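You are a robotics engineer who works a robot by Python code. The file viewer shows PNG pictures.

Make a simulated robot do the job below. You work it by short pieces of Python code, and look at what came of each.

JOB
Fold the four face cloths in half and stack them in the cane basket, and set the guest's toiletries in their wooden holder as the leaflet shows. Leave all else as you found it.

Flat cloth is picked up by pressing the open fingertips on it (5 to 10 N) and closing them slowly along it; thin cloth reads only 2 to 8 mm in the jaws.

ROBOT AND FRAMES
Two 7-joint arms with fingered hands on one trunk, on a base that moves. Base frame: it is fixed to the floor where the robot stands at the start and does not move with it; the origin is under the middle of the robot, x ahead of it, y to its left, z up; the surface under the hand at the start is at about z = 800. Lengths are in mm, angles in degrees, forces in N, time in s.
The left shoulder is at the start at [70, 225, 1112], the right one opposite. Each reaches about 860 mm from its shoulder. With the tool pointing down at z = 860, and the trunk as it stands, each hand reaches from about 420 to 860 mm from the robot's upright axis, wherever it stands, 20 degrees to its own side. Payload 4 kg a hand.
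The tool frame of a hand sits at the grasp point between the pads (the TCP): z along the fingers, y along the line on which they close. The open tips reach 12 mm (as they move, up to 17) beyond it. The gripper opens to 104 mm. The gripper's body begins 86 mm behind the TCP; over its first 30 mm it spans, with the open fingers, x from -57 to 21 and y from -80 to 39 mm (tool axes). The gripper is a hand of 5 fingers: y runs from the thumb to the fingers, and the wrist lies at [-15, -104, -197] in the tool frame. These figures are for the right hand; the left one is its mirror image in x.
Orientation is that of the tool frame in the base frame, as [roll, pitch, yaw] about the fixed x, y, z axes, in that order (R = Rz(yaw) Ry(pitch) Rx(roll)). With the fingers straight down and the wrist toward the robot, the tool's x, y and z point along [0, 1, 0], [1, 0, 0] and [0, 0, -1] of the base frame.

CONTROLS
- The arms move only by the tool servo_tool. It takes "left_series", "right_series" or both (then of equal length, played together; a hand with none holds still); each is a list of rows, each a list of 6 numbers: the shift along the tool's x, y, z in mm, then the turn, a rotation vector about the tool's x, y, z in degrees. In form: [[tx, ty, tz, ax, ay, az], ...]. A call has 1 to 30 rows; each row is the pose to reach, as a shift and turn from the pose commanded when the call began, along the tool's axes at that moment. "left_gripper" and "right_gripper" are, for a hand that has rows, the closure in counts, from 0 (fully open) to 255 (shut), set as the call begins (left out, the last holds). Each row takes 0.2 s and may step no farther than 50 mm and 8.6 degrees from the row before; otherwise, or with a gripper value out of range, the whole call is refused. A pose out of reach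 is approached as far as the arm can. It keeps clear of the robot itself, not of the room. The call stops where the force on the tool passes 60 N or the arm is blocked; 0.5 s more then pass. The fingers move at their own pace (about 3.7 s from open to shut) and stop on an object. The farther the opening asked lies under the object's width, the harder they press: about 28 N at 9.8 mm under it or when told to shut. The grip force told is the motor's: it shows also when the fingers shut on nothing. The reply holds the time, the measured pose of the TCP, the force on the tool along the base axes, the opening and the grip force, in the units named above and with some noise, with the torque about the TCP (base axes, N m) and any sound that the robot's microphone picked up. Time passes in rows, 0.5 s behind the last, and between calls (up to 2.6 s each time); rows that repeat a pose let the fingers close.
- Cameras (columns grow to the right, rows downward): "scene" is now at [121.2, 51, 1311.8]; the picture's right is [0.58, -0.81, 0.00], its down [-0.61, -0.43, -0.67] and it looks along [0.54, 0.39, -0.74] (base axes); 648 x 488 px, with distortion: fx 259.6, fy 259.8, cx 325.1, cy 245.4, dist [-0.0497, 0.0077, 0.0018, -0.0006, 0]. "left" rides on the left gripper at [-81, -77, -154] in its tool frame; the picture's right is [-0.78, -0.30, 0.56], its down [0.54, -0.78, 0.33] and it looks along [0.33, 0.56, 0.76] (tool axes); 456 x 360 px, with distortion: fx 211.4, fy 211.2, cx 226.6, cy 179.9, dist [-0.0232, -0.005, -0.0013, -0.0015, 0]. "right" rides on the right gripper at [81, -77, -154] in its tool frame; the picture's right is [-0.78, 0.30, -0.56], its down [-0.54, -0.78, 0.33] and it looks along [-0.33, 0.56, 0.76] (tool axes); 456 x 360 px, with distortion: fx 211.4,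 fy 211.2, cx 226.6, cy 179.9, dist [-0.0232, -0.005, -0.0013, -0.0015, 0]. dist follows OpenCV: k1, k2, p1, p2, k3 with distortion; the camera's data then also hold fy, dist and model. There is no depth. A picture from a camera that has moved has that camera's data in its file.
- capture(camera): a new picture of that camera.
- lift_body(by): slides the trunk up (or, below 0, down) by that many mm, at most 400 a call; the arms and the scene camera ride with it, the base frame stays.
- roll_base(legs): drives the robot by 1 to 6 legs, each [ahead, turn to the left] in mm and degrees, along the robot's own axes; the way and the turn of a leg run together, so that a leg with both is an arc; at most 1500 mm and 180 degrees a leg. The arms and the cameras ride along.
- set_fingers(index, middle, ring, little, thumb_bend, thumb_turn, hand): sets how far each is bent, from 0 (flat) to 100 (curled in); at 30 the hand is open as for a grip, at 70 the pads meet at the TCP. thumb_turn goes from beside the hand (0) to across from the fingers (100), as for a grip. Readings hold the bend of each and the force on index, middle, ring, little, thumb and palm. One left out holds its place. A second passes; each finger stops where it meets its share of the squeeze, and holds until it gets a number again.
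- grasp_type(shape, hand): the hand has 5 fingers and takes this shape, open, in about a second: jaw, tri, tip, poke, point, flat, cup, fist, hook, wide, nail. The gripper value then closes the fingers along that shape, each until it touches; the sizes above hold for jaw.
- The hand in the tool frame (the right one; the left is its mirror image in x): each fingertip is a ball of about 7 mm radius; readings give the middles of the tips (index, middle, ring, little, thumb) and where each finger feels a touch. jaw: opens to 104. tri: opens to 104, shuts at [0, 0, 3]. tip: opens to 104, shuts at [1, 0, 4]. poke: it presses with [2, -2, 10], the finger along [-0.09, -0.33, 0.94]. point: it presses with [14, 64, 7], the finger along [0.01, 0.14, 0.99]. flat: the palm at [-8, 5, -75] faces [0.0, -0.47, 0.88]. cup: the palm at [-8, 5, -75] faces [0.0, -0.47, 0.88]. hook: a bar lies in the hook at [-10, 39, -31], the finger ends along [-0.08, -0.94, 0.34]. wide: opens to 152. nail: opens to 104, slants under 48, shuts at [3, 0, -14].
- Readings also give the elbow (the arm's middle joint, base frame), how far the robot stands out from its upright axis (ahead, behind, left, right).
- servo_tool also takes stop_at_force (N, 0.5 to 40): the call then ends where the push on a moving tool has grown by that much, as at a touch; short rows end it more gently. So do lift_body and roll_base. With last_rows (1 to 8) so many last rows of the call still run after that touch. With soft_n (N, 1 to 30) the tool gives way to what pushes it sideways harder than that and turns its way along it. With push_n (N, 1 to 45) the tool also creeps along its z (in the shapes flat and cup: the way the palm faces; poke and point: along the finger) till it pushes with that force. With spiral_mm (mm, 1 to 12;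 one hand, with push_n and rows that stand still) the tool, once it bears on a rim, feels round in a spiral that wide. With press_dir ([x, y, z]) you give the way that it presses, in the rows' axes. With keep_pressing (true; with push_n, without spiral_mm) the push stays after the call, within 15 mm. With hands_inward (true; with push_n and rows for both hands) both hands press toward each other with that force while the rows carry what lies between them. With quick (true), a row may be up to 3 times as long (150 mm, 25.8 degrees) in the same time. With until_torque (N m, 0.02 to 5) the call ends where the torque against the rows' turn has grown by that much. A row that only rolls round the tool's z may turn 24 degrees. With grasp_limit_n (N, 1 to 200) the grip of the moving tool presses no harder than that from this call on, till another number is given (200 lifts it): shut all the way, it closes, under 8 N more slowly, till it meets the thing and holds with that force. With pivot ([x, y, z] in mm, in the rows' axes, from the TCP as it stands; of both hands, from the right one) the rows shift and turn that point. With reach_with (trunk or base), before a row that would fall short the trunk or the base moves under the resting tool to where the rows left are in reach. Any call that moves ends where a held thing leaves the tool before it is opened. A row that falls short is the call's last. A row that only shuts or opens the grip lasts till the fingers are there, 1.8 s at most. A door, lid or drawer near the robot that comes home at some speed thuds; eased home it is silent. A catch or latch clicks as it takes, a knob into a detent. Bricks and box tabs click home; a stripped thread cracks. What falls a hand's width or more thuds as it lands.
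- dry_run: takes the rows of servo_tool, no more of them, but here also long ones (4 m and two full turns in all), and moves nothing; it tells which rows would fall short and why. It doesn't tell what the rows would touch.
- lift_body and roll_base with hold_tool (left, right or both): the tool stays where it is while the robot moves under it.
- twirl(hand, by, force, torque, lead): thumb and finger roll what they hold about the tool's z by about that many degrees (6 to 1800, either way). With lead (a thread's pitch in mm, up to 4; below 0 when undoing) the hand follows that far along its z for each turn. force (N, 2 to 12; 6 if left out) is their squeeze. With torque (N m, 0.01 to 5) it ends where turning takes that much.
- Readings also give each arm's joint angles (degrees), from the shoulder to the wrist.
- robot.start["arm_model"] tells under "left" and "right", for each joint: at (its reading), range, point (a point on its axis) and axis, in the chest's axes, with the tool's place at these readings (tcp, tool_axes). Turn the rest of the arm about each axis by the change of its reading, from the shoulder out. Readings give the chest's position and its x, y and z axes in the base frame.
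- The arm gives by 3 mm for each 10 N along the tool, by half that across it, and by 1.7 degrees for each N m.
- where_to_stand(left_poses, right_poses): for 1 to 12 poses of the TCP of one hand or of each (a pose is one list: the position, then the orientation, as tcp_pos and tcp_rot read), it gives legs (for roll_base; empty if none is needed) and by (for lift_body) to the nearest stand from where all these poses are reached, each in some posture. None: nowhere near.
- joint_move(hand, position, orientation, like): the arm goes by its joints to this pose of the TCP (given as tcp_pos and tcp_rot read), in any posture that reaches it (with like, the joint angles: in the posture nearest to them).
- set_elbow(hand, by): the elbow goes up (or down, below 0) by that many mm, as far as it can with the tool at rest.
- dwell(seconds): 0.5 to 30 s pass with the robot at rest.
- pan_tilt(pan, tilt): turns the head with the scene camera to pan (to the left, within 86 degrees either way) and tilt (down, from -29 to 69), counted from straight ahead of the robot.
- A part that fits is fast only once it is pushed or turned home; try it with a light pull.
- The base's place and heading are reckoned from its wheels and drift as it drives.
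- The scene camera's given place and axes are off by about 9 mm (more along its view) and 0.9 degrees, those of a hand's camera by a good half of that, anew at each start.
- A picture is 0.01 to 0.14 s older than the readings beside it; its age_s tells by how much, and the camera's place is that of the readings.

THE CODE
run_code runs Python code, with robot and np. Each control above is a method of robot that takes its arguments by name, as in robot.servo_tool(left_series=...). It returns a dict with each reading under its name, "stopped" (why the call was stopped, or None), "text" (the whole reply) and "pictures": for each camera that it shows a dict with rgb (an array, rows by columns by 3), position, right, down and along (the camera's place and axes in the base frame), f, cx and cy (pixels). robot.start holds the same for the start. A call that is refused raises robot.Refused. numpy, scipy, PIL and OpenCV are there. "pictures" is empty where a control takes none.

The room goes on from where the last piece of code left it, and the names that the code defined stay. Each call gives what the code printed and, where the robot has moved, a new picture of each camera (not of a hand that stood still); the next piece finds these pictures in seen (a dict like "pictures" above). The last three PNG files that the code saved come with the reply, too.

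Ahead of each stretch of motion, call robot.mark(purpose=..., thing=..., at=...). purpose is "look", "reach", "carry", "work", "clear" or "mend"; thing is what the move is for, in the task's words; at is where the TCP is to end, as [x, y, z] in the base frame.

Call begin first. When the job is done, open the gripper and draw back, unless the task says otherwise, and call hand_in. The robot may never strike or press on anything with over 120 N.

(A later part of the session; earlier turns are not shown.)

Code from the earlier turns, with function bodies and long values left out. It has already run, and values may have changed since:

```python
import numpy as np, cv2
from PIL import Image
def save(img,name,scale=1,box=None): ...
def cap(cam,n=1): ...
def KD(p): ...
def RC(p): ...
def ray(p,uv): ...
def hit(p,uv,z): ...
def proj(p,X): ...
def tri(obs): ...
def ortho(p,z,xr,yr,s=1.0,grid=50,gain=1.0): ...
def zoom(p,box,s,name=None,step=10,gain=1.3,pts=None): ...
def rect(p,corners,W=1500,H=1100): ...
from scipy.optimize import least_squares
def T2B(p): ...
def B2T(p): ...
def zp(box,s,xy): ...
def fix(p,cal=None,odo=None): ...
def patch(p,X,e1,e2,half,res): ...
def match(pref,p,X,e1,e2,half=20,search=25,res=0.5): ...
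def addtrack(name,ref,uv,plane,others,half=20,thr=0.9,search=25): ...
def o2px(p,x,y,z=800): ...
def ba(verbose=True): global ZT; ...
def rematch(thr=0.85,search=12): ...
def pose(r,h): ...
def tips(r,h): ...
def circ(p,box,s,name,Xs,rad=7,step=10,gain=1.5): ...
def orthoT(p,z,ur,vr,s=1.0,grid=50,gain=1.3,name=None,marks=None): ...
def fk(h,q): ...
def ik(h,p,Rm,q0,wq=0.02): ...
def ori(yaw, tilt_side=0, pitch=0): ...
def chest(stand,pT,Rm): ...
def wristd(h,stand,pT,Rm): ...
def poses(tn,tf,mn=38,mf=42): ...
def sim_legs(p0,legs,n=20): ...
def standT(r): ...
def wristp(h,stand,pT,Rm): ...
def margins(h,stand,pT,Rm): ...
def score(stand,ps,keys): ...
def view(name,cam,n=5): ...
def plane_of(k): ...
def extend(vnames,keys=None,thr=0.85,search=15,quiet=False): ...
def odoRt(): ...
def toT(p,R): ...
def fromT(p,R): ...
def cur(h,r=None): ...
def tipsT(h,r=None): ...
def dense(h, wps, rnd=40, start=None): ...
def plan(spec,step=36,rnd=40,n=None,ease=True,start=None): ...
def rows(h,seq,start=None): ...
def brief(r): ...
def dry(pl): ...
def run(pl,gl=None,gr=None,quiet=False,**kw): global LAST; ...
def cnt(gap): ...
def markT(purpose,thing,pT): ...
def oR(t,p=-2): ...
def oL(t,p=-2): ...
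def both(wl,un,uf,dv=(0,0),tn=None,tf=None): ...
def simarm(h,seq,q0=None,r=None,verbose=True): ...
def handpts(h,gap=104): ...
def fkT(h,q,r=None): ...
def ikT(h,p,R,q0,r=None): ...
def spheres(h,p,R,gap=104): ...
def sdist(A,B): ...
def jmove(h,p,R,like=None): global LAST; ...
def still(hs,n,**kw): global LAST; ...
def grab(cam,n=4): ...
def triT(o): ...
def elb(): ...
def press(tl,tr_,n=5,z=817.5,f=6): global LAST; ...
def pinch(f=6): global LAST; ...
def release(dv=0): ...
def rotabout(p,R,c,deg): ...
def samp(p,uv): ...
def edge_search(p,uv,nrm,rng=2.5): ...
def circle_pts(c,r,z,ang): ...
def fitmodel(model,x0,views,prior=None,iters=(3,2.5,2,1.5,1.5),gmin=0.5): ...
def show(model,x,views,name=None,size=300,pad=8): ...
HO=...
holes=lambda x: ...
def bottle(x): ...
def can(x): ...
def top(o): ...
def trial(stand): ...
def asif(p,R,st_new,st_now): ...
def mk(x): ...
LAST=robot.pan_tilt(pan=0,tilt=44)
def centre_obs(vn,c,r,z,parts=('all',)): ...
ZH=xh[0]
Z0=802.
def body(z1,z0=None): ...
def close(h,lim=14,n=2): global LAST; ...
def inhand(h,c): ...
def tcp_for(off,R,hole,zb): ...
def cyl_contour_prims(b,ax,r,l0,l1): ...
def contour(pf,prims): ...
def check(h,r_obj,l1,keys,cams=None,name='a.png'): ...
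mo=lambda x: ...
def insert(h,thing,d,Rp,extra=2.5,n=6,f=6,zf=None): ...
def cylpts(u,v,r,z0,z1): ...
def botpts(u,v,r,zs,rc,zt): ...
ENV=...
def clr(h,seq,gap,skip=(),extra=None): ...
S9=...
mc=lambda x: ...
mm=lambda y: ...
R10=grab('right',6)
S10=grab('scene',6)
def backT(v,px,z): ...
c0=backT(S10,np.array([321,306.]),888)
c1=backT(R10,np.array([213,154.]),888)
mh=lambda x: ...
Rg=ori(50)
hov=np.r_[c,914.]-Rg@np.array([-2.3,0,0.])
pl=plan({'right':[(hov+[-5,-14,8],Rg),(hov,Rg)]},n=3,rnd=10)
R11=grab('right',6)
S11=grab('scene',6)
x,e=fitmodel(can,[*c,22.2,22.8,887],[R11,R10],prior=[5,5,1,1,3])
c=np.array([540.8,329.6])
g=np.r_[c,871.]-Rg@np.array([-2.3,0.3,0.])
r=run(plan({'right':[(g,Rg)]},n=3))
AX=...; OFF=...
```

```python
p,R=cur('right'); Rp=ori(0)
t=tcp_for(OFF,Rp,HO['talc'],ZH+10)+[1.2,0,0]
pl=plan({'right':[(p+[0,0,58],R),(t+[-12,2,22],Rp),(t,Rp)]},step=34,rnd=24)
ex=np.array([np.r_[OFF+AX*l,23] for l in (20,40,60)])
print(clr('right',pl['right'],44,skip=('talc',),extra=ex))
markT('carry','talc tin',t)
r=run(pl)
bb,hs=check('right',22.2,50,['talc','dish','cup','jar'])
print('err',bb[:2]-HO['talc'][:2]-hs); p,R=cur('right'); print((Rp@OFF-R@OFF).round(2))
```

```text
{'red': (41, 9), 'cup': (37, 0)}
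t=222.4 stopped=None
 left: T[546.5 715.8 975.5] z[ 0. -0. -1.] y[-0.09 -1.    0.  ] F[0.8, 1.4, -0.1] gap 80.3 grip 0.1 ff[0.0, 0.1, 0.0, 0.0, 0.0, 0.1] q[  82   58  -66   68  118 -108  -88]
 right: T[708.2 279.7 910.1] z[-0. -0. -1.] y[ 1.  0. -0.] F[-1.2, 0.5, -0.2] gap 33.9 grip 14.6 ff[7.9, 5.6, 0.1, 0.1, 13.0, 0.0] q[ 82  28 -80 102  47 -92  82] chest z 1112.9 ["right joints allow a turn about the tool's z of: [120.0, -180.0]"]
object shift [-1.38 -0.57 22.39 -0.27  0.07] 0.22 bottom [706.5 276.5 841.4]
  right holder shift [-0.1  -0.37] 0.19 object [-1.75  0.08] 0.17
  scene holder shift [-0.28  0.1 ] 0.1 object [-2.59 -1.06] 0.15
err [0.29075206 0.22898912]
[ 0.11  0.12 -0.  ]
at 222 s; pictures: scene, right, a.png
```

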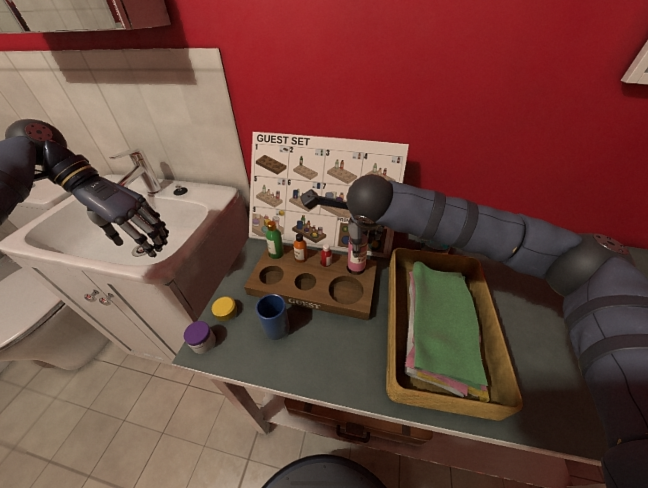

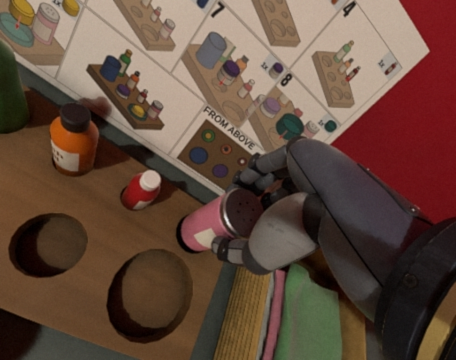

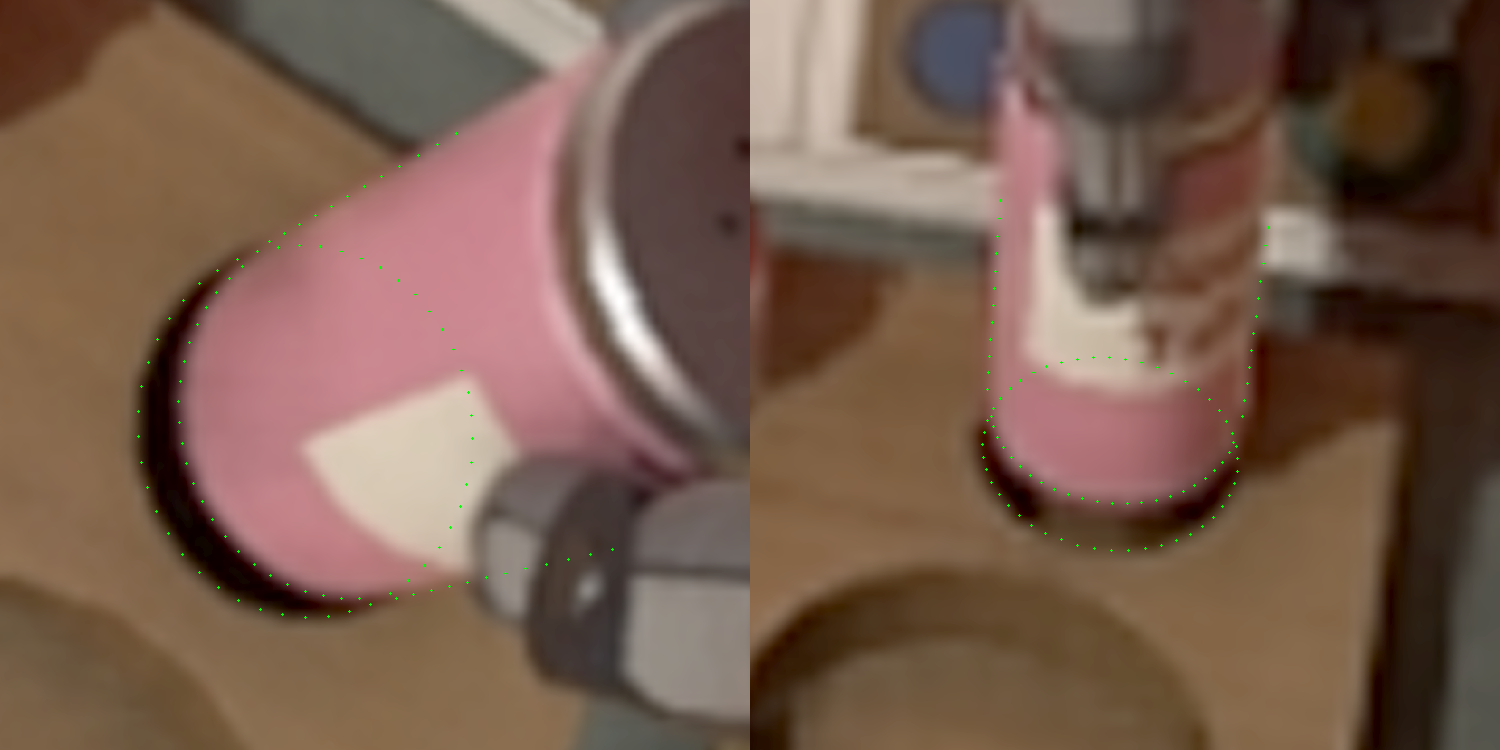

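```python
b=insert('right','talc tin',(-0.5,-0.4),ori(0))
```

```text
t=224.2 stopped=None
 left: T[545.9 715.6 975.9] z[ 0. -0. -1.] y[-0.09 -1.    0.  ] F[-0.4, 1.6, -0.5] gap 80.3 grip 0.0 ff[0.0, 0.0, 0.0, 0.0, 0.1, 0.0] q[  82   58  -66   68  118 -108  -88]
 right: T[707.6 279.4 880.4] z[ 0.  0. -1.] y[1. 0. 0.] F[-1.1, -1.6, 4.4] gap 34.2 grip 14.2 ff[7.5, 5.7, 0.1, 0.0, 13.3, 0.0] q[ 78  28 -82 102  44 -90  83] chest z 1113.0 ["right joints allow a turn about the tool's z of: [120.0, -180.0]"]
bottom [707.6 276.9 811.7]
at 224 s; pictures: scene, right
```

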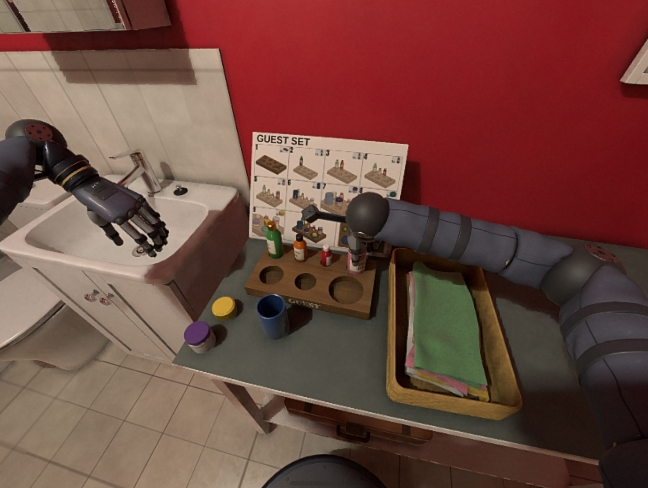

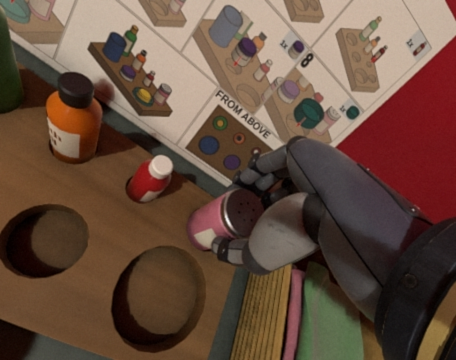

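```python
ENV['talc']=cylpts(*HO['talc'][:2],22.3,Z0,899)
p,R=cur('right'); pL,RL=cur('left')
RgD=ori(20); hovD=np.array([853.6,61.2,885.])-RgD@np.array([-2.3,0,0.])
RgC=ori(-90); hovC=np.array([521.,427.5,921.])-RgC@np.array([2.3,0,0.])
pl=plan({'right':[(p+[0,0,58],R),(np.array([785,100,945.]),ori(14)),(hovD+[-8,4,25],RgD),(hovD,RgD)],
         'left':[(pL+(hovC-pL)*[.1,.1,0.02],RL),(pL+(hovC-pL)*[.7,.7,.45],ori(-91)),(hovC+[0,12,12],RgC),(hovC,RgC)]},step=38,rnd=28)
dry(pl); print(clr('right',pl['right'],104)); print(clr('left',pl['left'],80))
print('grasp',clr('right',[(hovD+[0,0,-58],RgD)],104),clr('left',[(hovC+[0,0,-47],RgC)],80))
print(min(sdist(spheres('left',*a,80),spheres('right',*b,104)) for a,b in zip(pl['left'],pl['right'])))
```

```text
dry 11 every row is in reach
left fingertips at the last pose, as now bent (base frame): [[439.0, 464.0, 917.0], [456.0, 467.0, 917.0], [471.0, 468.0, 921.0], [486.0, 473.0, 935.0], [428.0, 558.0, 918.0]]
right fingertips at the last pose, as now bent (base frame): [[848.0, 229.0, 879.0], [855.0, 213.0, 879.0], [858.0, 196.0, 883.0], [868.0, 184.0, 895.0], [806.0, 197.0, 879.0]]
{'leaflet': (29, 5), 'basket': (25, 10), 'talc': (26, 0), 'dish': (42, 10)}
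{'cup': (23, 10)}
grasp {'basket': (19, 0), 'dish': (9, 0)} {'cup': (7, 0)}
251.10565037363693
at 224 s; pictures: scene
```

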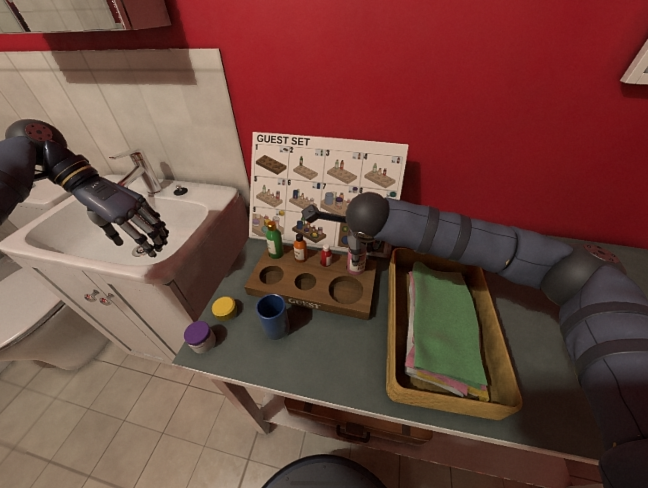

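```python
markT('clear','talc tin',p+[0,0,58])
r=run({'right':[(p,R)]*2},gr=cnt(62))
if not r['stopped'] and r['right_finger_gap']>52:
    markT('reach','blue cup',hovC)
    r=run(pl,gr=0)
    L12=grab('left',6); S12=grab('scene',6); R12=grab('right',6)
    cupm=lambda x:[('s',x[0],x[1],x[2],Z0+6,x[3]-4),('c',x[0],x[1],x[2]-.7,Z0+.7,'near'),('c',x[0],x[1],x[2],x[3],'far')]
    x,e=fitmodel(cupm,[521,427.5,28.3,890],[L12,S10,R11],prior=[5,5,1,3]); print(x,e)
    for v in (L12,S10,R11): print(v['cam'],fitmodel(cupm,x,[v],prior=[5,5,.1,.2]))
    show(cupm,x,[L12,S12,R11],'a.png',size=500,pad=14);
```

```text
t=226.6 stopped=None
 left: T[546.4 715.8 975.5] z[ 0. -0. -1.] y[-0.09 -1.    0.  ] F[-0.6, 1.4, 0.3] gap 80.3 grip 0.0 ff[0.1, 0.1, 0.0, 0.0, 0.1, 0.1] q[  82   58  -66   68  118 -108  -88]
 right: T[707.8 279.5 880.5] z[ 0.  0. -1.] y[1. 0. 0.] F[-0.7, -0.9, -0.9] gap 62.6 grip 0.1 ff[0.0, 0.1, 0.1, 0.0, 0.0, 0.0] q[ 78  28 -82 102  44 -90  83] chest z 1112.9 ["right joints allow a turn about the tool's z of: [120.0, -210.0]"]
t=229.3 stopped=None
 left: T[518.9 427.4 921.5] z[-0. -0. -1.] y[-0. -1.  0.] F[0.4, 0.2, -0.7] gap 80.3 grip 0.0 ff[0.1, 0.1, 0.1, 0.0, 0.1, 0.0] q[ 76  48 -71 111 109 -73 -43]
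 right: T[853.2  63.  882.4] z[-0.  0. -1.] y[0.94 0.34 0.  ] F[-0.5, 0.3, 0.3] gap 97.7 grip 0.0 ff[0.0, 0.0, 0.0, 0.0, 0.1, 0.1] q[ 77  50 -75  77  69 -58  21] chest z 1113.2 ["left joints allow a turn about the tool's z of: [150.0, -180.0]", "right joints allow a turn about the tool's z of: [120.0, -70.0]"]
[521.94567984 427.51239385  28.67698834 884.88914551] 0.2382671753564406
left (array([521.84840096, 427.79949599,  28.71905443, 884.94442742]), np.float64(0.1540004078207463))
scene (array([520.88310148, 427.04415537,  28.64320713, 884.90938163]), np.float64(0.21769199750495136))
right (array([522.30190575, 427.61658536,  28.68760887, 885.02202377]), np.float64(0.25777322293948324))
at 239 s; pictures: scene, right, left, a.png
```

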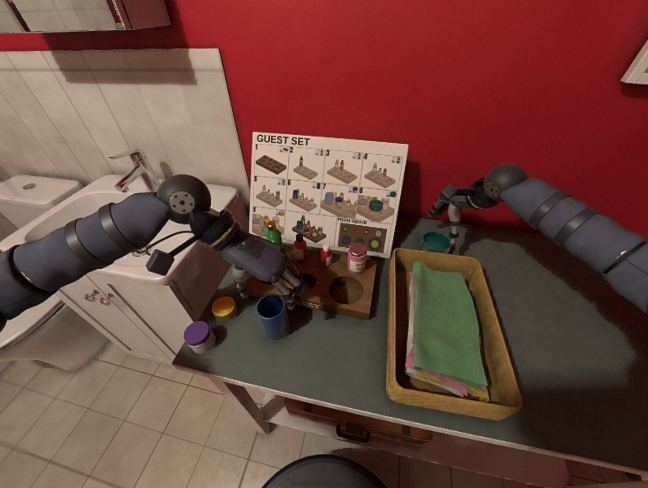

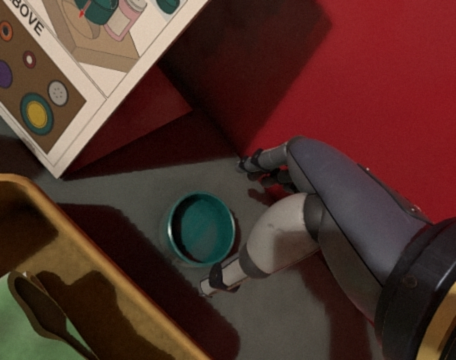

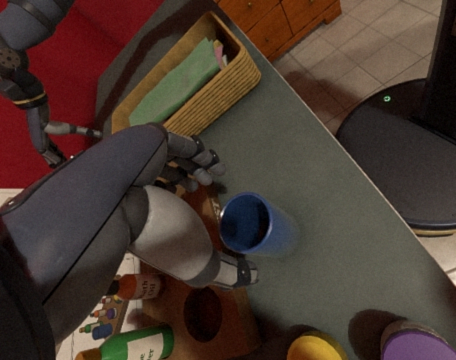

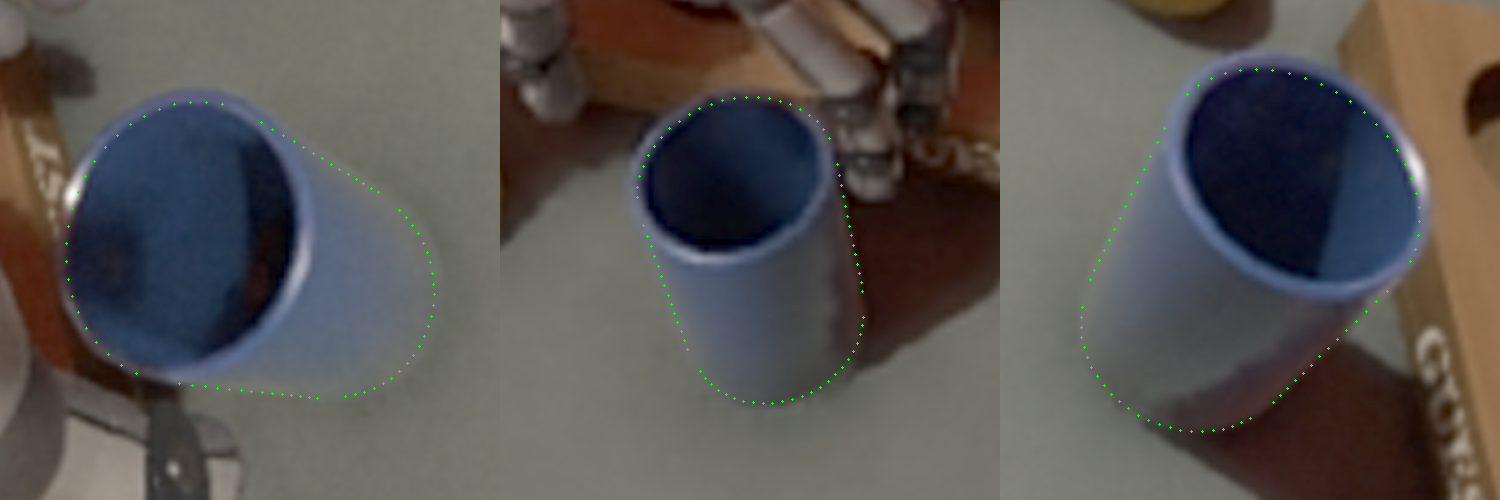

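```python
rim=lambda x:[('c',x[0],x[1],x[2],x[3],'all')]
x,e=fitmodel(rim,[521.3,427.4,25.5,891],[L12,S10,R11],prior=[5,5,2,3]); print(x,e)
xl,e=fitmodel(rim,x,[L12],prior=[5,5,.2,.1]); print(xl,e)
show(rim,x,[L12,S10,R11],'a.png',size=500,pad=10)
c=(x[:2]+xl[:2])/2
if np.linalg.norm(c-[521.3,427.4])<2.5:
    g=np.r_[c,874.]-RgC@np.array([2.3,0,0.])
    markT('reach','blue cup',g)
    r=run(plan({'left':[(g,RgC)]},n=3))
    if not r['stopped']:
        close('left',12)
        OFF,AX=inhand('left',c); print(OFF,AX,LAST['left_touch'])
```

```text
[521.78845288 428.07332366  25.50334548 889.64442519] 0.3379061358666917
[520.85982421 427.56110591  26.22167909 889.64628051] 0.21288536686826431
t=240.3 stopped=None
 left: T[518.6 427.8 873. ] z[ 0. -0. -1.] y[ 0. -1.  0.] F[-0.2, 0.0, 1.9] gap 80.3 grip 0.1 ff[0.0, 0.1, 0.0, 0.0, 0.0, 0.0] q[ 70  49 -73 111 104 -69 -45]
 right: T[853.1  63.5 882. ] z[ 0.  0. -1.] y[0.94 0.34 0.  ] F[-0.4, 0.3, 0.6] gap 97.7 grip 0.1 ff[0.1, 0.0, 0.0, 0.1, 0.0, 0.0] q[ 77  50 -75  78  68 -58  21] chest z 1113.2 ["left joints allow a turn about the tool's z of: [150.0, -180.0]"]
t=242.8 stopped=None
 left: T[518.4 427.9 873.8] z[ 0. -0. -1.] y[ 0. -1.  0.] F[-0.2, 0.4, 2.7] gap 47.3 grip 11.7 ff[6.9, 4.4, 0.1, 0.0, 11.5, 0.1] q[ 70  49 -73 111 104 -69 -45]
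 right: T[852.9  63.4 882.2] z[ 0.  0. -1.] y[0.94 0.34 0.  ] F[-0.3, 0.3, 0.6] gap 97.7 grip 0.1 ff[0.0, 0.1, 0.0, 0.0, 0.0, 0.0] q[ 77  50 -75  78  68 -58  21] chest z 1113.2 ["left joints allow a turn about the tool's z of: [150.0, -180.0]"]
[[-5.8, 31.8, 4.0], [10.8, 30.7, 4.0], [27.7, 24.4, 0.2], [42.0, 25.4, -11.9], [-0.4, -34.4, 3.4]]
[ 2.7961328  -0.17995496 71.80479883] [ 0.00174533  0.00349065 -0.99999238] [[-5.9, 25.7, 3.8], [10.5, 25.8, 4.0], None, None, [0.0, -30.2, 3.3]]
at 243 s; pictures: scene, left, a.png
```

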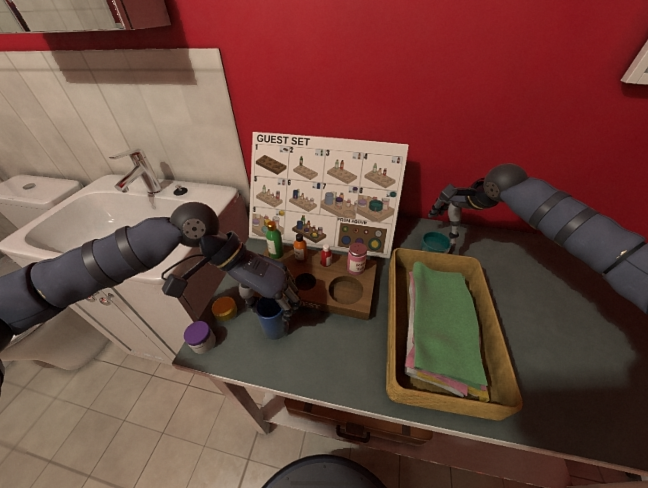

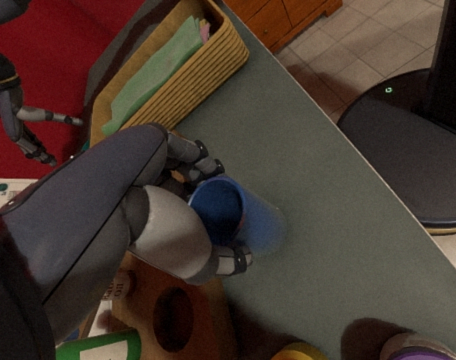

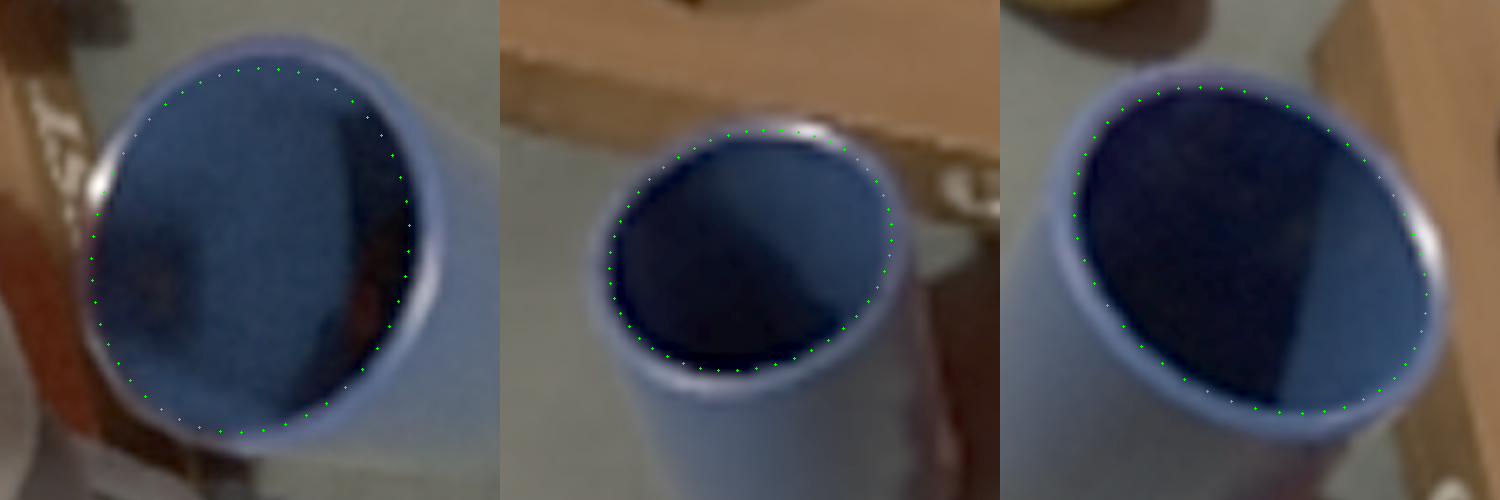

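```python
OFF=np.array([2.5,-1.2,OFF[2]])
p,R=cur('left'); Rp=ori(-112)
t=tcp_for(OFF,Rp,HO['cup'],ZH+10)
pl=plan({'left':[(p+[0,0,56],R),(t+[-10,-4,20],Rp),(t,Rp)]},step=34,rnd=22)
ex=np.array([np.r_[OFF+AX*l,29] for l in (25,45,65)])
c_=clr('left',pl['left'],56,skip=('cup',),extra=ex); print(c_, clr('left',[(t+[0,0,-30],Rp)],76,skip=('cup',)))
dry(pl)
if min(v[0] for v in c_.values())>8:
    markT('carry','blue cup',t)
    r=run(pl)
    bb,hs=check('left',28.6,55,['cup','jar','dish'])
    print('err',bb[:2]-HO['cup'][:2]-hs); p,R=cur('left'); print((Rp@OFF-R@OFF).round(2))
```

```text
{'green': (26, 7), 'orange': (29, 7)} {'green': (34, 0), 'orange': (22, 0)}
dry 8 every row is in reach
left fingertips at the last pose, as now bent (base frame): [[533.0, 554.0, 909.0], [550.0, 551.0, 909.0], [566.0, 553.0, 913.0], [581.0, 548.0, 925.0], [552.0, 616.0, 911.0]]
t=247.4 stopped=None
 left: T[638.4 479.3 913.2] z[-0.01  0.   -1.  ] y[-0.37 -0.93  0.  ] F[-0.5, 0.2, -1.3] gap 47.3 grip 12.1 ff[7.3, 4.7, 0.0, 0.0, 12.0, 0.1] q[ 80  29 -71  67 113 -97 -83]
 right: T[853.1  63.5 882. ] z[ 0.  0. -1.] y[0.94 0.34 0.  ] F[-1.3, 0.6, 0.5] gap 97.7 grip 0.1 ff[0.0, 0.0, 0.0, 0.0, 0.1, 0.0] q[ 77  51 -75  78  68 -58  21] chest z 1112.1 ["left joints allow a turn about the tool's z of: [90.0, -260.0]"]
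object shift [-1.24  1.05 29.45 -0.46 -0.19] 0.16 bottom [639.5 480.5 841.4]
  left holder shift [-0.76  0.16] 0.15 object [-1.33  1.14] 0.11
  scene holder shift [-0.17  0.14] 0.11 object [-0.43  0.67] 0.12
err [-0.6742039   1.13533466]
[ 0.4  -0.03  0.01]
at 254 s; pictures: scene, left, a.png
```

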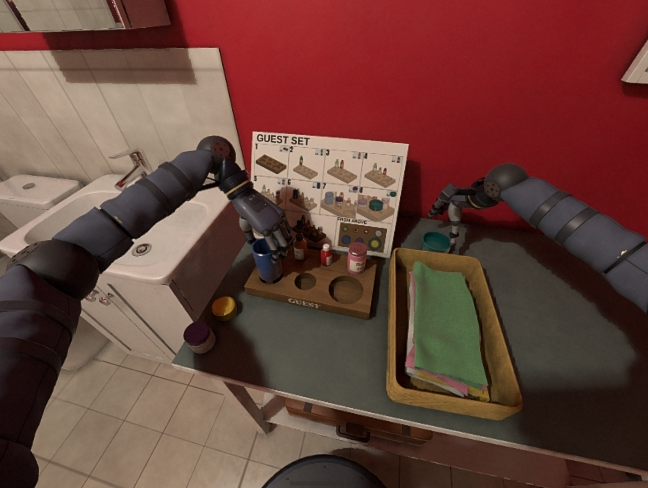

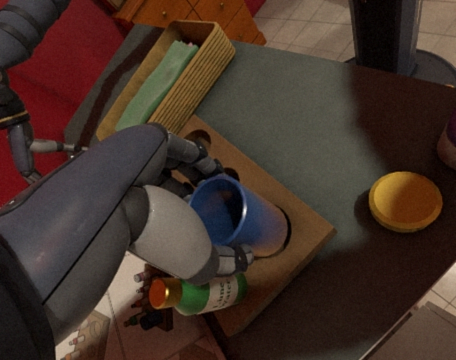

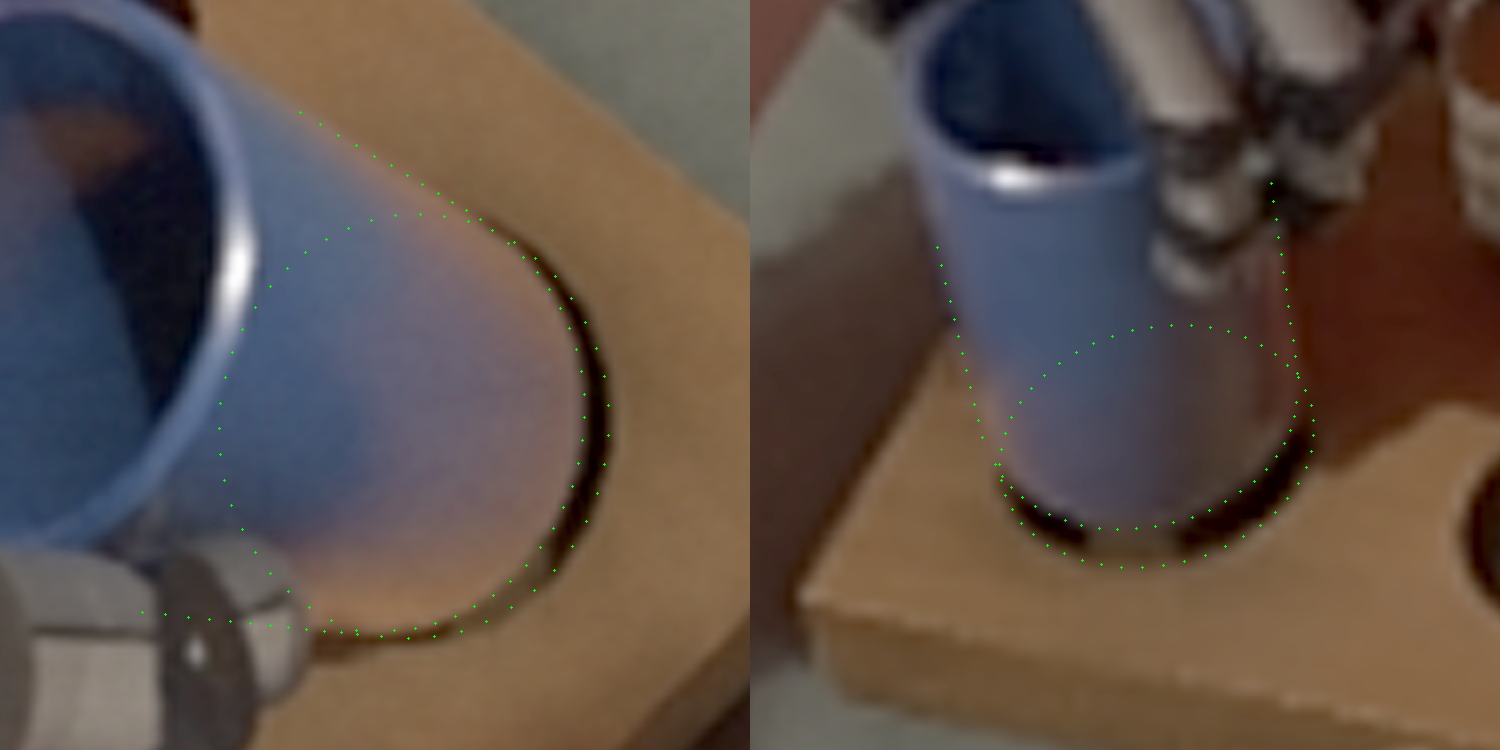

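```python
b=insert('left','blue cup',(0.0,-1.0),Rp)
```

```text
t=256.3 stopped=None
 left: T[638.6 478.2 883.1] z[ 0.  0. -1.] y[-0.38 -0.93 -0.  ] F[0.6, 1.9, 2.3] gap 47.6 grip 12.2 ff[6.3, 5.2, 0.1, 0.0, 12.0, 0.0] q[ 77  29 -73  67 112 -94 -86]
 right: T[852.8  63.4 882.4] z[ 0.  0. -1.] y[0.94 0.34 0.  ] F[-1.2, 0.2, 0.3] gap 97.7 grip 0.1 ff[0.0, 0.1, 0.0, 0.0, 0.1, 0.0] q[ 77  50 -75  78  68 -58  21] chest z 1113.2 ["left joints allow a turn about the tool's z of: [90.0, -240.0]"]
bottom [641.7 478.5 811.3]
at 257 s; pictures: scene, left
```

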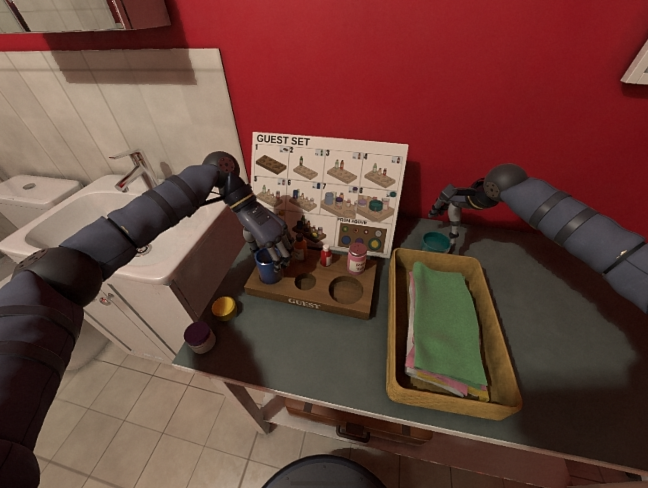

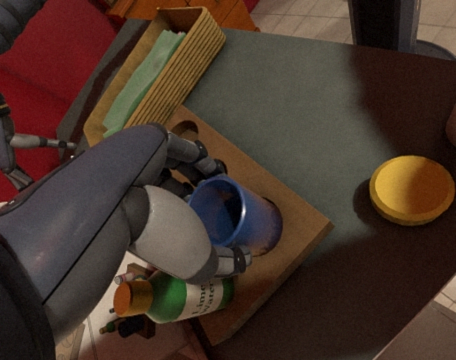

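```python
ENV['cup']=cylpts(*HO['cup'][:2],29.5,Z0,900)
ENV['sink']=np.array([[u,v,845,0] for u in np.arange(480,990,10) for v in np.arange(720,900,20)])
for yw in (-100,-110,-120,-130,-140,-150,-160):
    Rp=ori(yw); t=np.r_[HO['jar'][:2],852]-Rp@np.array([2.3,0,0])
    pl_={'left':[(t,Rp)]}
    print(yw,clr('left',[(t+[0,0,dz],Rp) for dz in (0,20,40)],64), robot.dry_run(left_series=rows('left',[(t+[0,0,40],Rp),(t,Rp)]))['text'].split('\n')[0])
for yw in (-70,-85,-100,-115):
    Rg=ori(yw); g=np.array([456,570,842.])-Rg@np.array([2.3,0,0])
    print(yw,clr('left',[(g,Rg)],72),robot.dry_run(left_series=rows('left',[(g+[0,0,40],Rg),(g,Rg)]))['text'].split('\n')[0])
```

```text
-100 {'orange': (38, 0), 'red': (14, 0), 'talc': (42, 0), 'cup': (-4, 0)} every row is in reach
-110 {'green': (43, 0), 'orange': (30, 0), 'red': (23, 0), 'talc': (42, 0), 'cup': (-1, 0)} every row is in reach
-120 {'green': (40, 0), 'orange': (22, 0), 'red': (33, 0), 'cup': (5, 0)} every row is in reach
-130 {'green': (39, 0), 'orange': (15, 0), 'red': (42, 0), 'cup': (11, 0)} every row is in reach
-140 {'green': (40, 0), 'orange': (8, 0), 'cup': (19, 0)} every row is in reach
-150 {'green': (44, 0), 'orange': (4, 0), 'red': (43, 0), 'cup': (27, 0)} every row is in reach
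-160 {'orange': (3, 0), 'red': (35, 0), 'cup': (35, 0)} every row is in reach
-70 {'jar': (7, 0), 'soap': (11, 0)} every row is in reach
-85 {'jar': (7, 0), 'soap': (19, 0)} every row is in reach
-100 {'jar': (7, 0), 'soap': (30, 0)} every row is in reach
-115 {'jar': (7, 0), 'soap': (43, 0)} every row is in reach
at 263 s; pictures: scene
```

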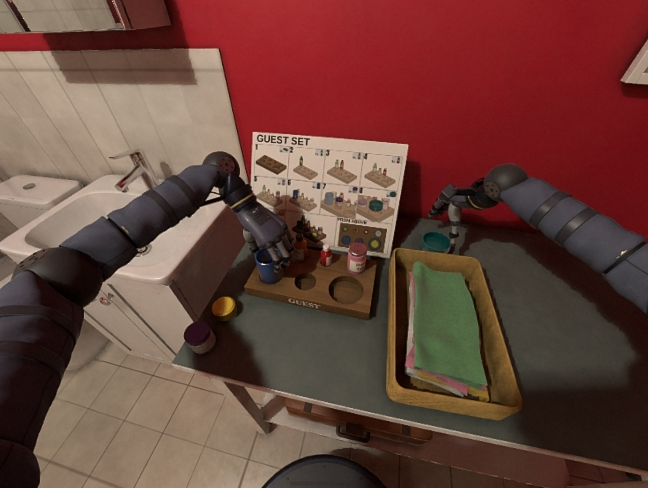

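```python
p,R=cur('left'); RgJ=ori(-105)
hov=np.array([456,570,878.])-RgJ@np.array([2.3,0,0.])
pl=plan({'left':[(p+[0,0,58],R),(hov+[30,-14,42],RgJ),(hov,RgJ)]},step=38,rnd=24)
dry(pl); print(clr('left',pl['left'],74))
markT('clear','blue cup',p+[0,0,58])
r=run({'left':[(p,R)]*2},gl=cnt(74))
if not r['stopped'] and r['left_finger_gap']>64:
    markT('reach','purple jar',hov)
    r=run(pl)
    L13=grab('left',6); S13=grab('scene',6)
    jarm=lambda x:[('c',x[0],x[1],x[2],x[3],'far'),('c',x[0],x[1],x[2],x[3]-x[4],'near'),('c',x[0],x[1],x[5],Z0+.7,'near')]
    x,e=fitmodel(jarm,[456,570,25,848,10,24.5],[L13,S10,R11],prior=[5,5,1,3,4,1]); print(x,e)
    for v in (L13,S10,R11): print(v['cam'],fitmodel(jarm,x,[v],prior=[5,5,.1,.2,.2,.1]))
    show(jarm,x,[L13,S10,R11],'a.png',size=500,pad=14);
```

```text
dry 10 every row is in reach
left fingertips at the last pose, as now bent (base frame): [[338.0, 610.0, 872.0], [355.0, 609.0, 872.0], [372.0, 613.0, 876.0], [387.0, 610.0, 888.0], [350.0, 674.0, 874.0]]
{'green': (34, 0), 'orange': (26, 0), 'cup': (3, 0), 'jar': (23, 9)}
t=266.4 stopped=None
 left: T[638.7 478.2 881.2] z[ 0.01  0.   -1.  ] y[-0.38 -0.93 -0.01] F[0.4, 1.2, -0.3] gap 73.9 grip 0.2 ff[0.0, 0.0, 0.0, 0.0, 0.0, 0.1] q[ 77  29 -73  67 112 -94 -86]
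 right: T[853.   63.4 882.1] z[ 0.  0. -1.] y[0.94 0.34 0.  ] F[-1.2, 0.3, 0.3] gap 97.7 grip 0.1 ff[0.1, 0.0, 0.1, 0.0, 0.0, 0.0] q[ 77  50 -75  78  68 -58  21] chest z 1113.1 ["left joints allow a turn about the tool's z of: [90.0, -240.0]"]
t=269.1 stopped=None
 left: T[452.4 569.8 878.4] z[ 0.  0. -1.] y[-0.26 -0.97 -0.  ] F[0.8, 0.6, 0.4] gap 74.2 grip 0.0 ff[0.0, 0.0, 0.0, 0.1, 0.0, 0.0] q[ 67  68 -69 110 118 -84 -78]
 right: T[852.6  63.5 882.4] z[ 0.  0. -1.] y[0.94 0.34 0.  ] F[-1.9, -0.4, -0.1] gap 97.7 grip 0.0 ff[0.0, 0.1, 0.0, 0.0, 0.1, 0.1] q[ 77  50 -75  78  68 -58  21] chest z 1112.6 ["left joints allow a turn about the tool's z of: [130.0, -100.0]"]
[456.04549084 570.32896428  24.65505535 847.71378055  10.56977874  25.59667565] 0.17908487682335197
left (array([455.75042665, 570.28155475,  24.64209318, 847.74996411,  10.53536237,  25.59073499]), np.float64(0.11157488824198933))
scene (array([455.96390461, 570.2129174 ,  24.64593258, 847.71870049,  10.55540884,  25.59159526]), np.float64(0.09753457686890393))
right (array([456.97813087, 570.80761974,  24.48387303, 847.66744036,  10.54975736,  25.57509652]), np.float64(0.1397749032146552))
at 276 s; pictures: scene, left, a.png
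```

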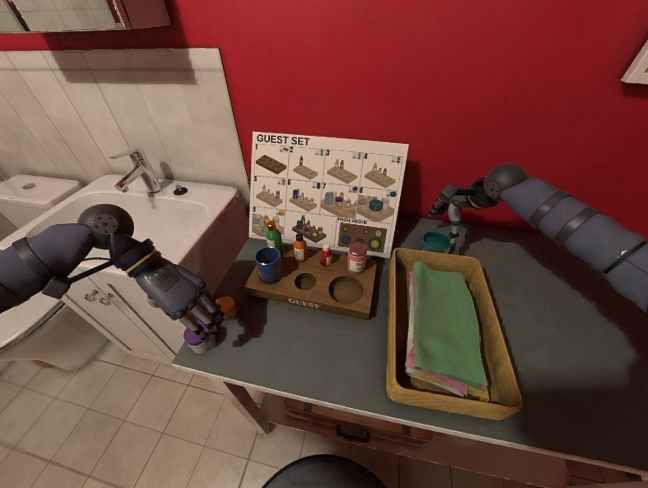

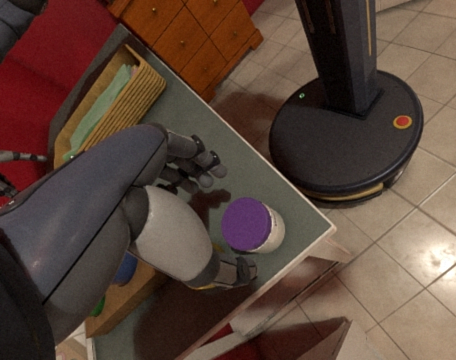

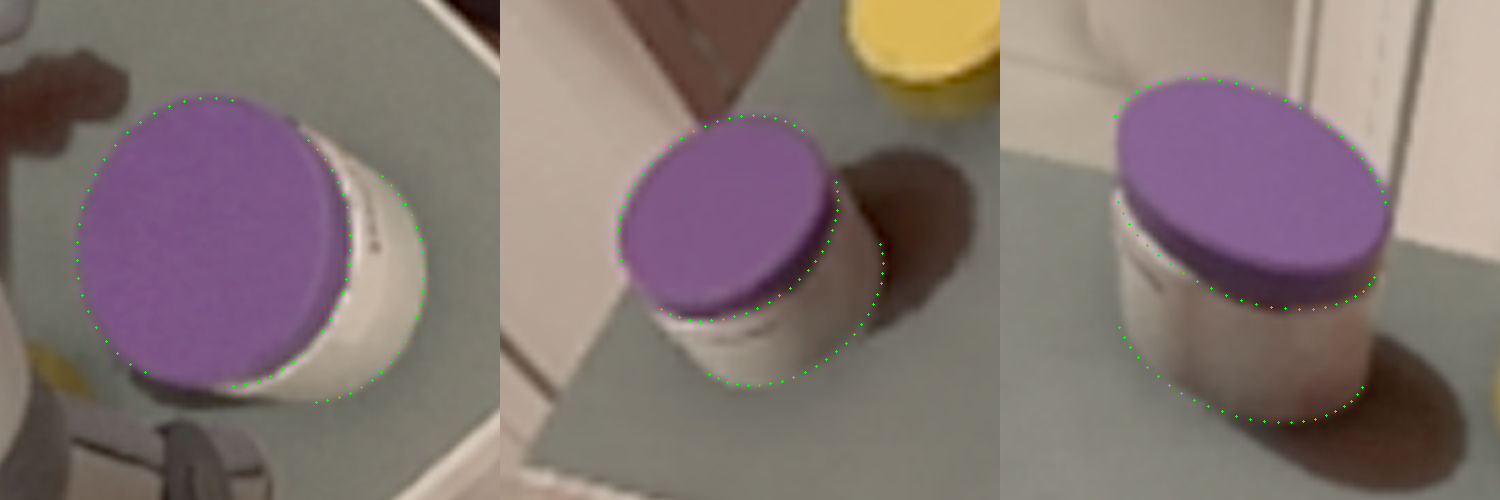

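```python
c=np.array([455.8,570.3])
g=np.r_[c,843.]-RgJ@np.array([2.3,-0.5,0.])
markT('reach','purple jar',g)
r=run(plan({'left':[(g,RgJ)]},n=3))
if not r['stopped']:
    close('left',12)
    OFF,AX=inhand('left',c); print(OFF,AX,LAST['left_touch'])
    L14=grab('left',6)
    x2,e=fitmodel(jarm,x,[L14],prior=[5,5,.1,.2,.2,.1]); print(x2,e)
    show(jarm,x2,[L14],'a.png',size=600,pad=20)
```

```text
t=277.5 stopped=None
 left: T[454.1 571.  842.6] z[-0.  0. -1.] y[-0.26 -0.97 -0.  ] F[0.8, 0.3, 0.2] gap 74.2 grip 0.1 ff[0.0, 0.1, 0.0, 0.2, 0.0, 0.1] q[ 63  68 -70 108 116 -81 -81]
 right: T[852.9  63.6 882.3] z[ 0.  0. -1.] y[0.94 0.34 0.  ] F[-1.8, -0.4, -0.1] gap 97.7 grip 0.1 ff[0.0, 0.0, 0.1, 0.1, 0.1, 0.1] q[ 77  51 -75  78  68 -58  21] chest z 1112.6 ["left joints allow a turn about the tool's z of: [130.0, -110.0]"]
t=279.7 stopped=None
 left: T[454.  571.1 842.7] z[-0.  0. -1.] y[-0.26 -0.97 -0.  ] F[0.9, 0.5, 0.3] gap 43.2 grip 12.5 ff[6.1, 4.1, 0.0, 0.0, 10.2, 0.1] q[ 63  68 -70 108 116 -81 -81]
 right: T[852.8  63.5 882.3] z[ 0.  0. -1.] y[0.94 0.34 0.  ] F[-1.9, -0.4, -0.1] gap 97.7 grip 0.0 ff[0.1, 0.1, 0.0, 0.1, 0.1, 0.0] q[ 77  51 -75  78  68 -58  21] chest z 1112.5 ["left joints allow a turn about the tool's z of: [130.0, -110.0]"]
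[[-6.0, 27.1, 4.3], [11.2, 26.3, 3.6], [27.2, 21.7, 0.0], [42.8, 43.2, -11.8], [-0.2, -29.8, 2.9]]
[ 2.02861144  0.34929319 40.69597374] [-0.00174533 -0.00174533 -0.99999695] [[-4.6, 22.8, 4.4], [9.1, 22.7, 4.5], None, None, [0.0, -24.4, 3.3]]
[455.87476155 571.2419142   24.61874816 847.880967    10.50379573  25.61658658] 0.1523131086839042
at 283 s; pictures: scene, left, a.png
```

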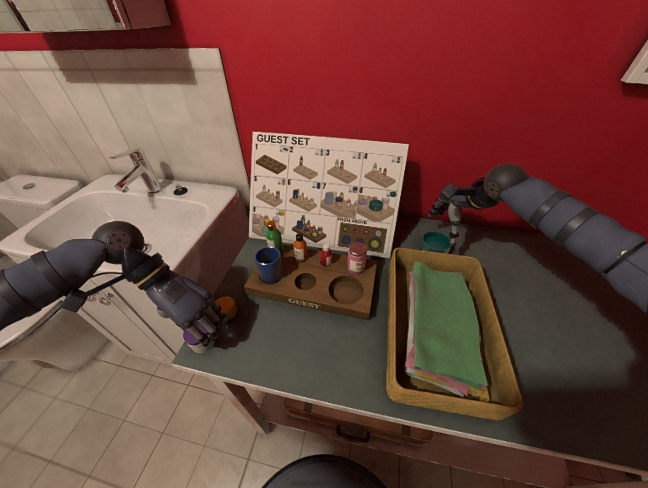

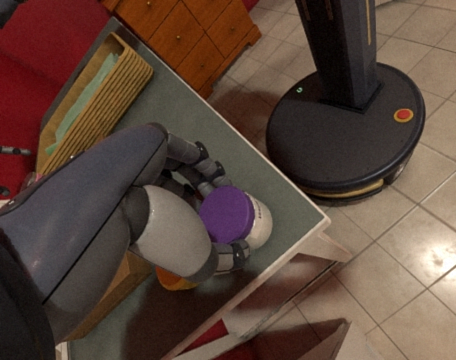

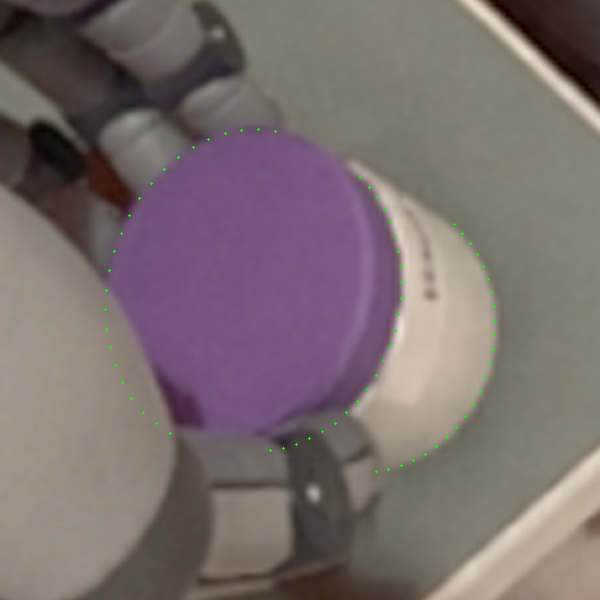

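```python
OFF,AX=inhand('left',x2[:2]); 
p,R=cur('left'); Rp=ori(-133)
t=tcp_for(OFF,Rp,HO['jar'],ZH+9)+[0.6,0,0]
pl=plan({'left':[(p+[0,-4,52],R),(np.array([555,405,905.]),ori(-128)),(t+[-8,-3,20],Rp),(t,Rp)]},step=34,rnd=30)
ex=np.array([np.r_[OFF+AX*l,26] for l in (20,30)])
c_=clr('left',pl['left'],52,skip=('jar',),extra=ex); print(c_)
dry(pl)
if min(v[0] for v in c_.values())>10:
    markT('carry','purple jar',t)
    r=run(pl)
    bb,hs=check('left',25.3,30,['jar','dish'])
    print('err',bb[:2]-HO['jar'][:2]-hs); p,R=cur('left'); print((Rp@OFF-R@OFF).round(2))
```

```text
{'orange': (22, 11), 'red': (40, 11), 'cup': (21, 11), 'soap': (30, 0)}
dry 12 every row is in reach
left fingertips at the last pose, as now bent (base frame): [[539.0, 476.0, 878.0], [553.0, 466.0, 878.0], [569.0, 462.0, 882.0], [571.0, 435.0, 894.0], [575.0, 520.0, 879.0]]
t=288.2 stopped=None
 left: T[636.5 390.4 881.3] z[-0. -0. -1.] y[-0.69 -0.73  0.01] F[-1.0, 1.7, -1.2] gap 42.0 grip 11.9 ff[6.2, 4.4, 0.0, 0.0, 10.5, 0.1] q[  79   14  -74   59  111 -102  -97]
 right: T[853.   63.5 882.2] z[ 0.  0. -1.] y[0.94 0.34 0.  ] F[-1.8, -1.2, 0.7] gap 97.7 grip 0.0 ff[0.1, 0.1, 0.1, 0.0, 0.1, 0.0] q[ 77  51 -75  78  68 -58  21] chest z 1112.8 ["left joints allow a turn about the tool's z of: [80.0, -250.0]"]
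object shift [-0.17  0.61 26.71  0.99  2.05] 0.32 bottom [637.9 390.  840.6]
  left holder shift [-1.03  0.71] 0.03 object [-0.49  0.51] 0.3
  scene holder shift [-0.21  0.15] 0.13 object [1.72 0.59] 0.26
err [ 0.75840229 -1.50153453]
[0.15 0.16 0.  ]
at 295 s; pictures: scene, left, a.png
```

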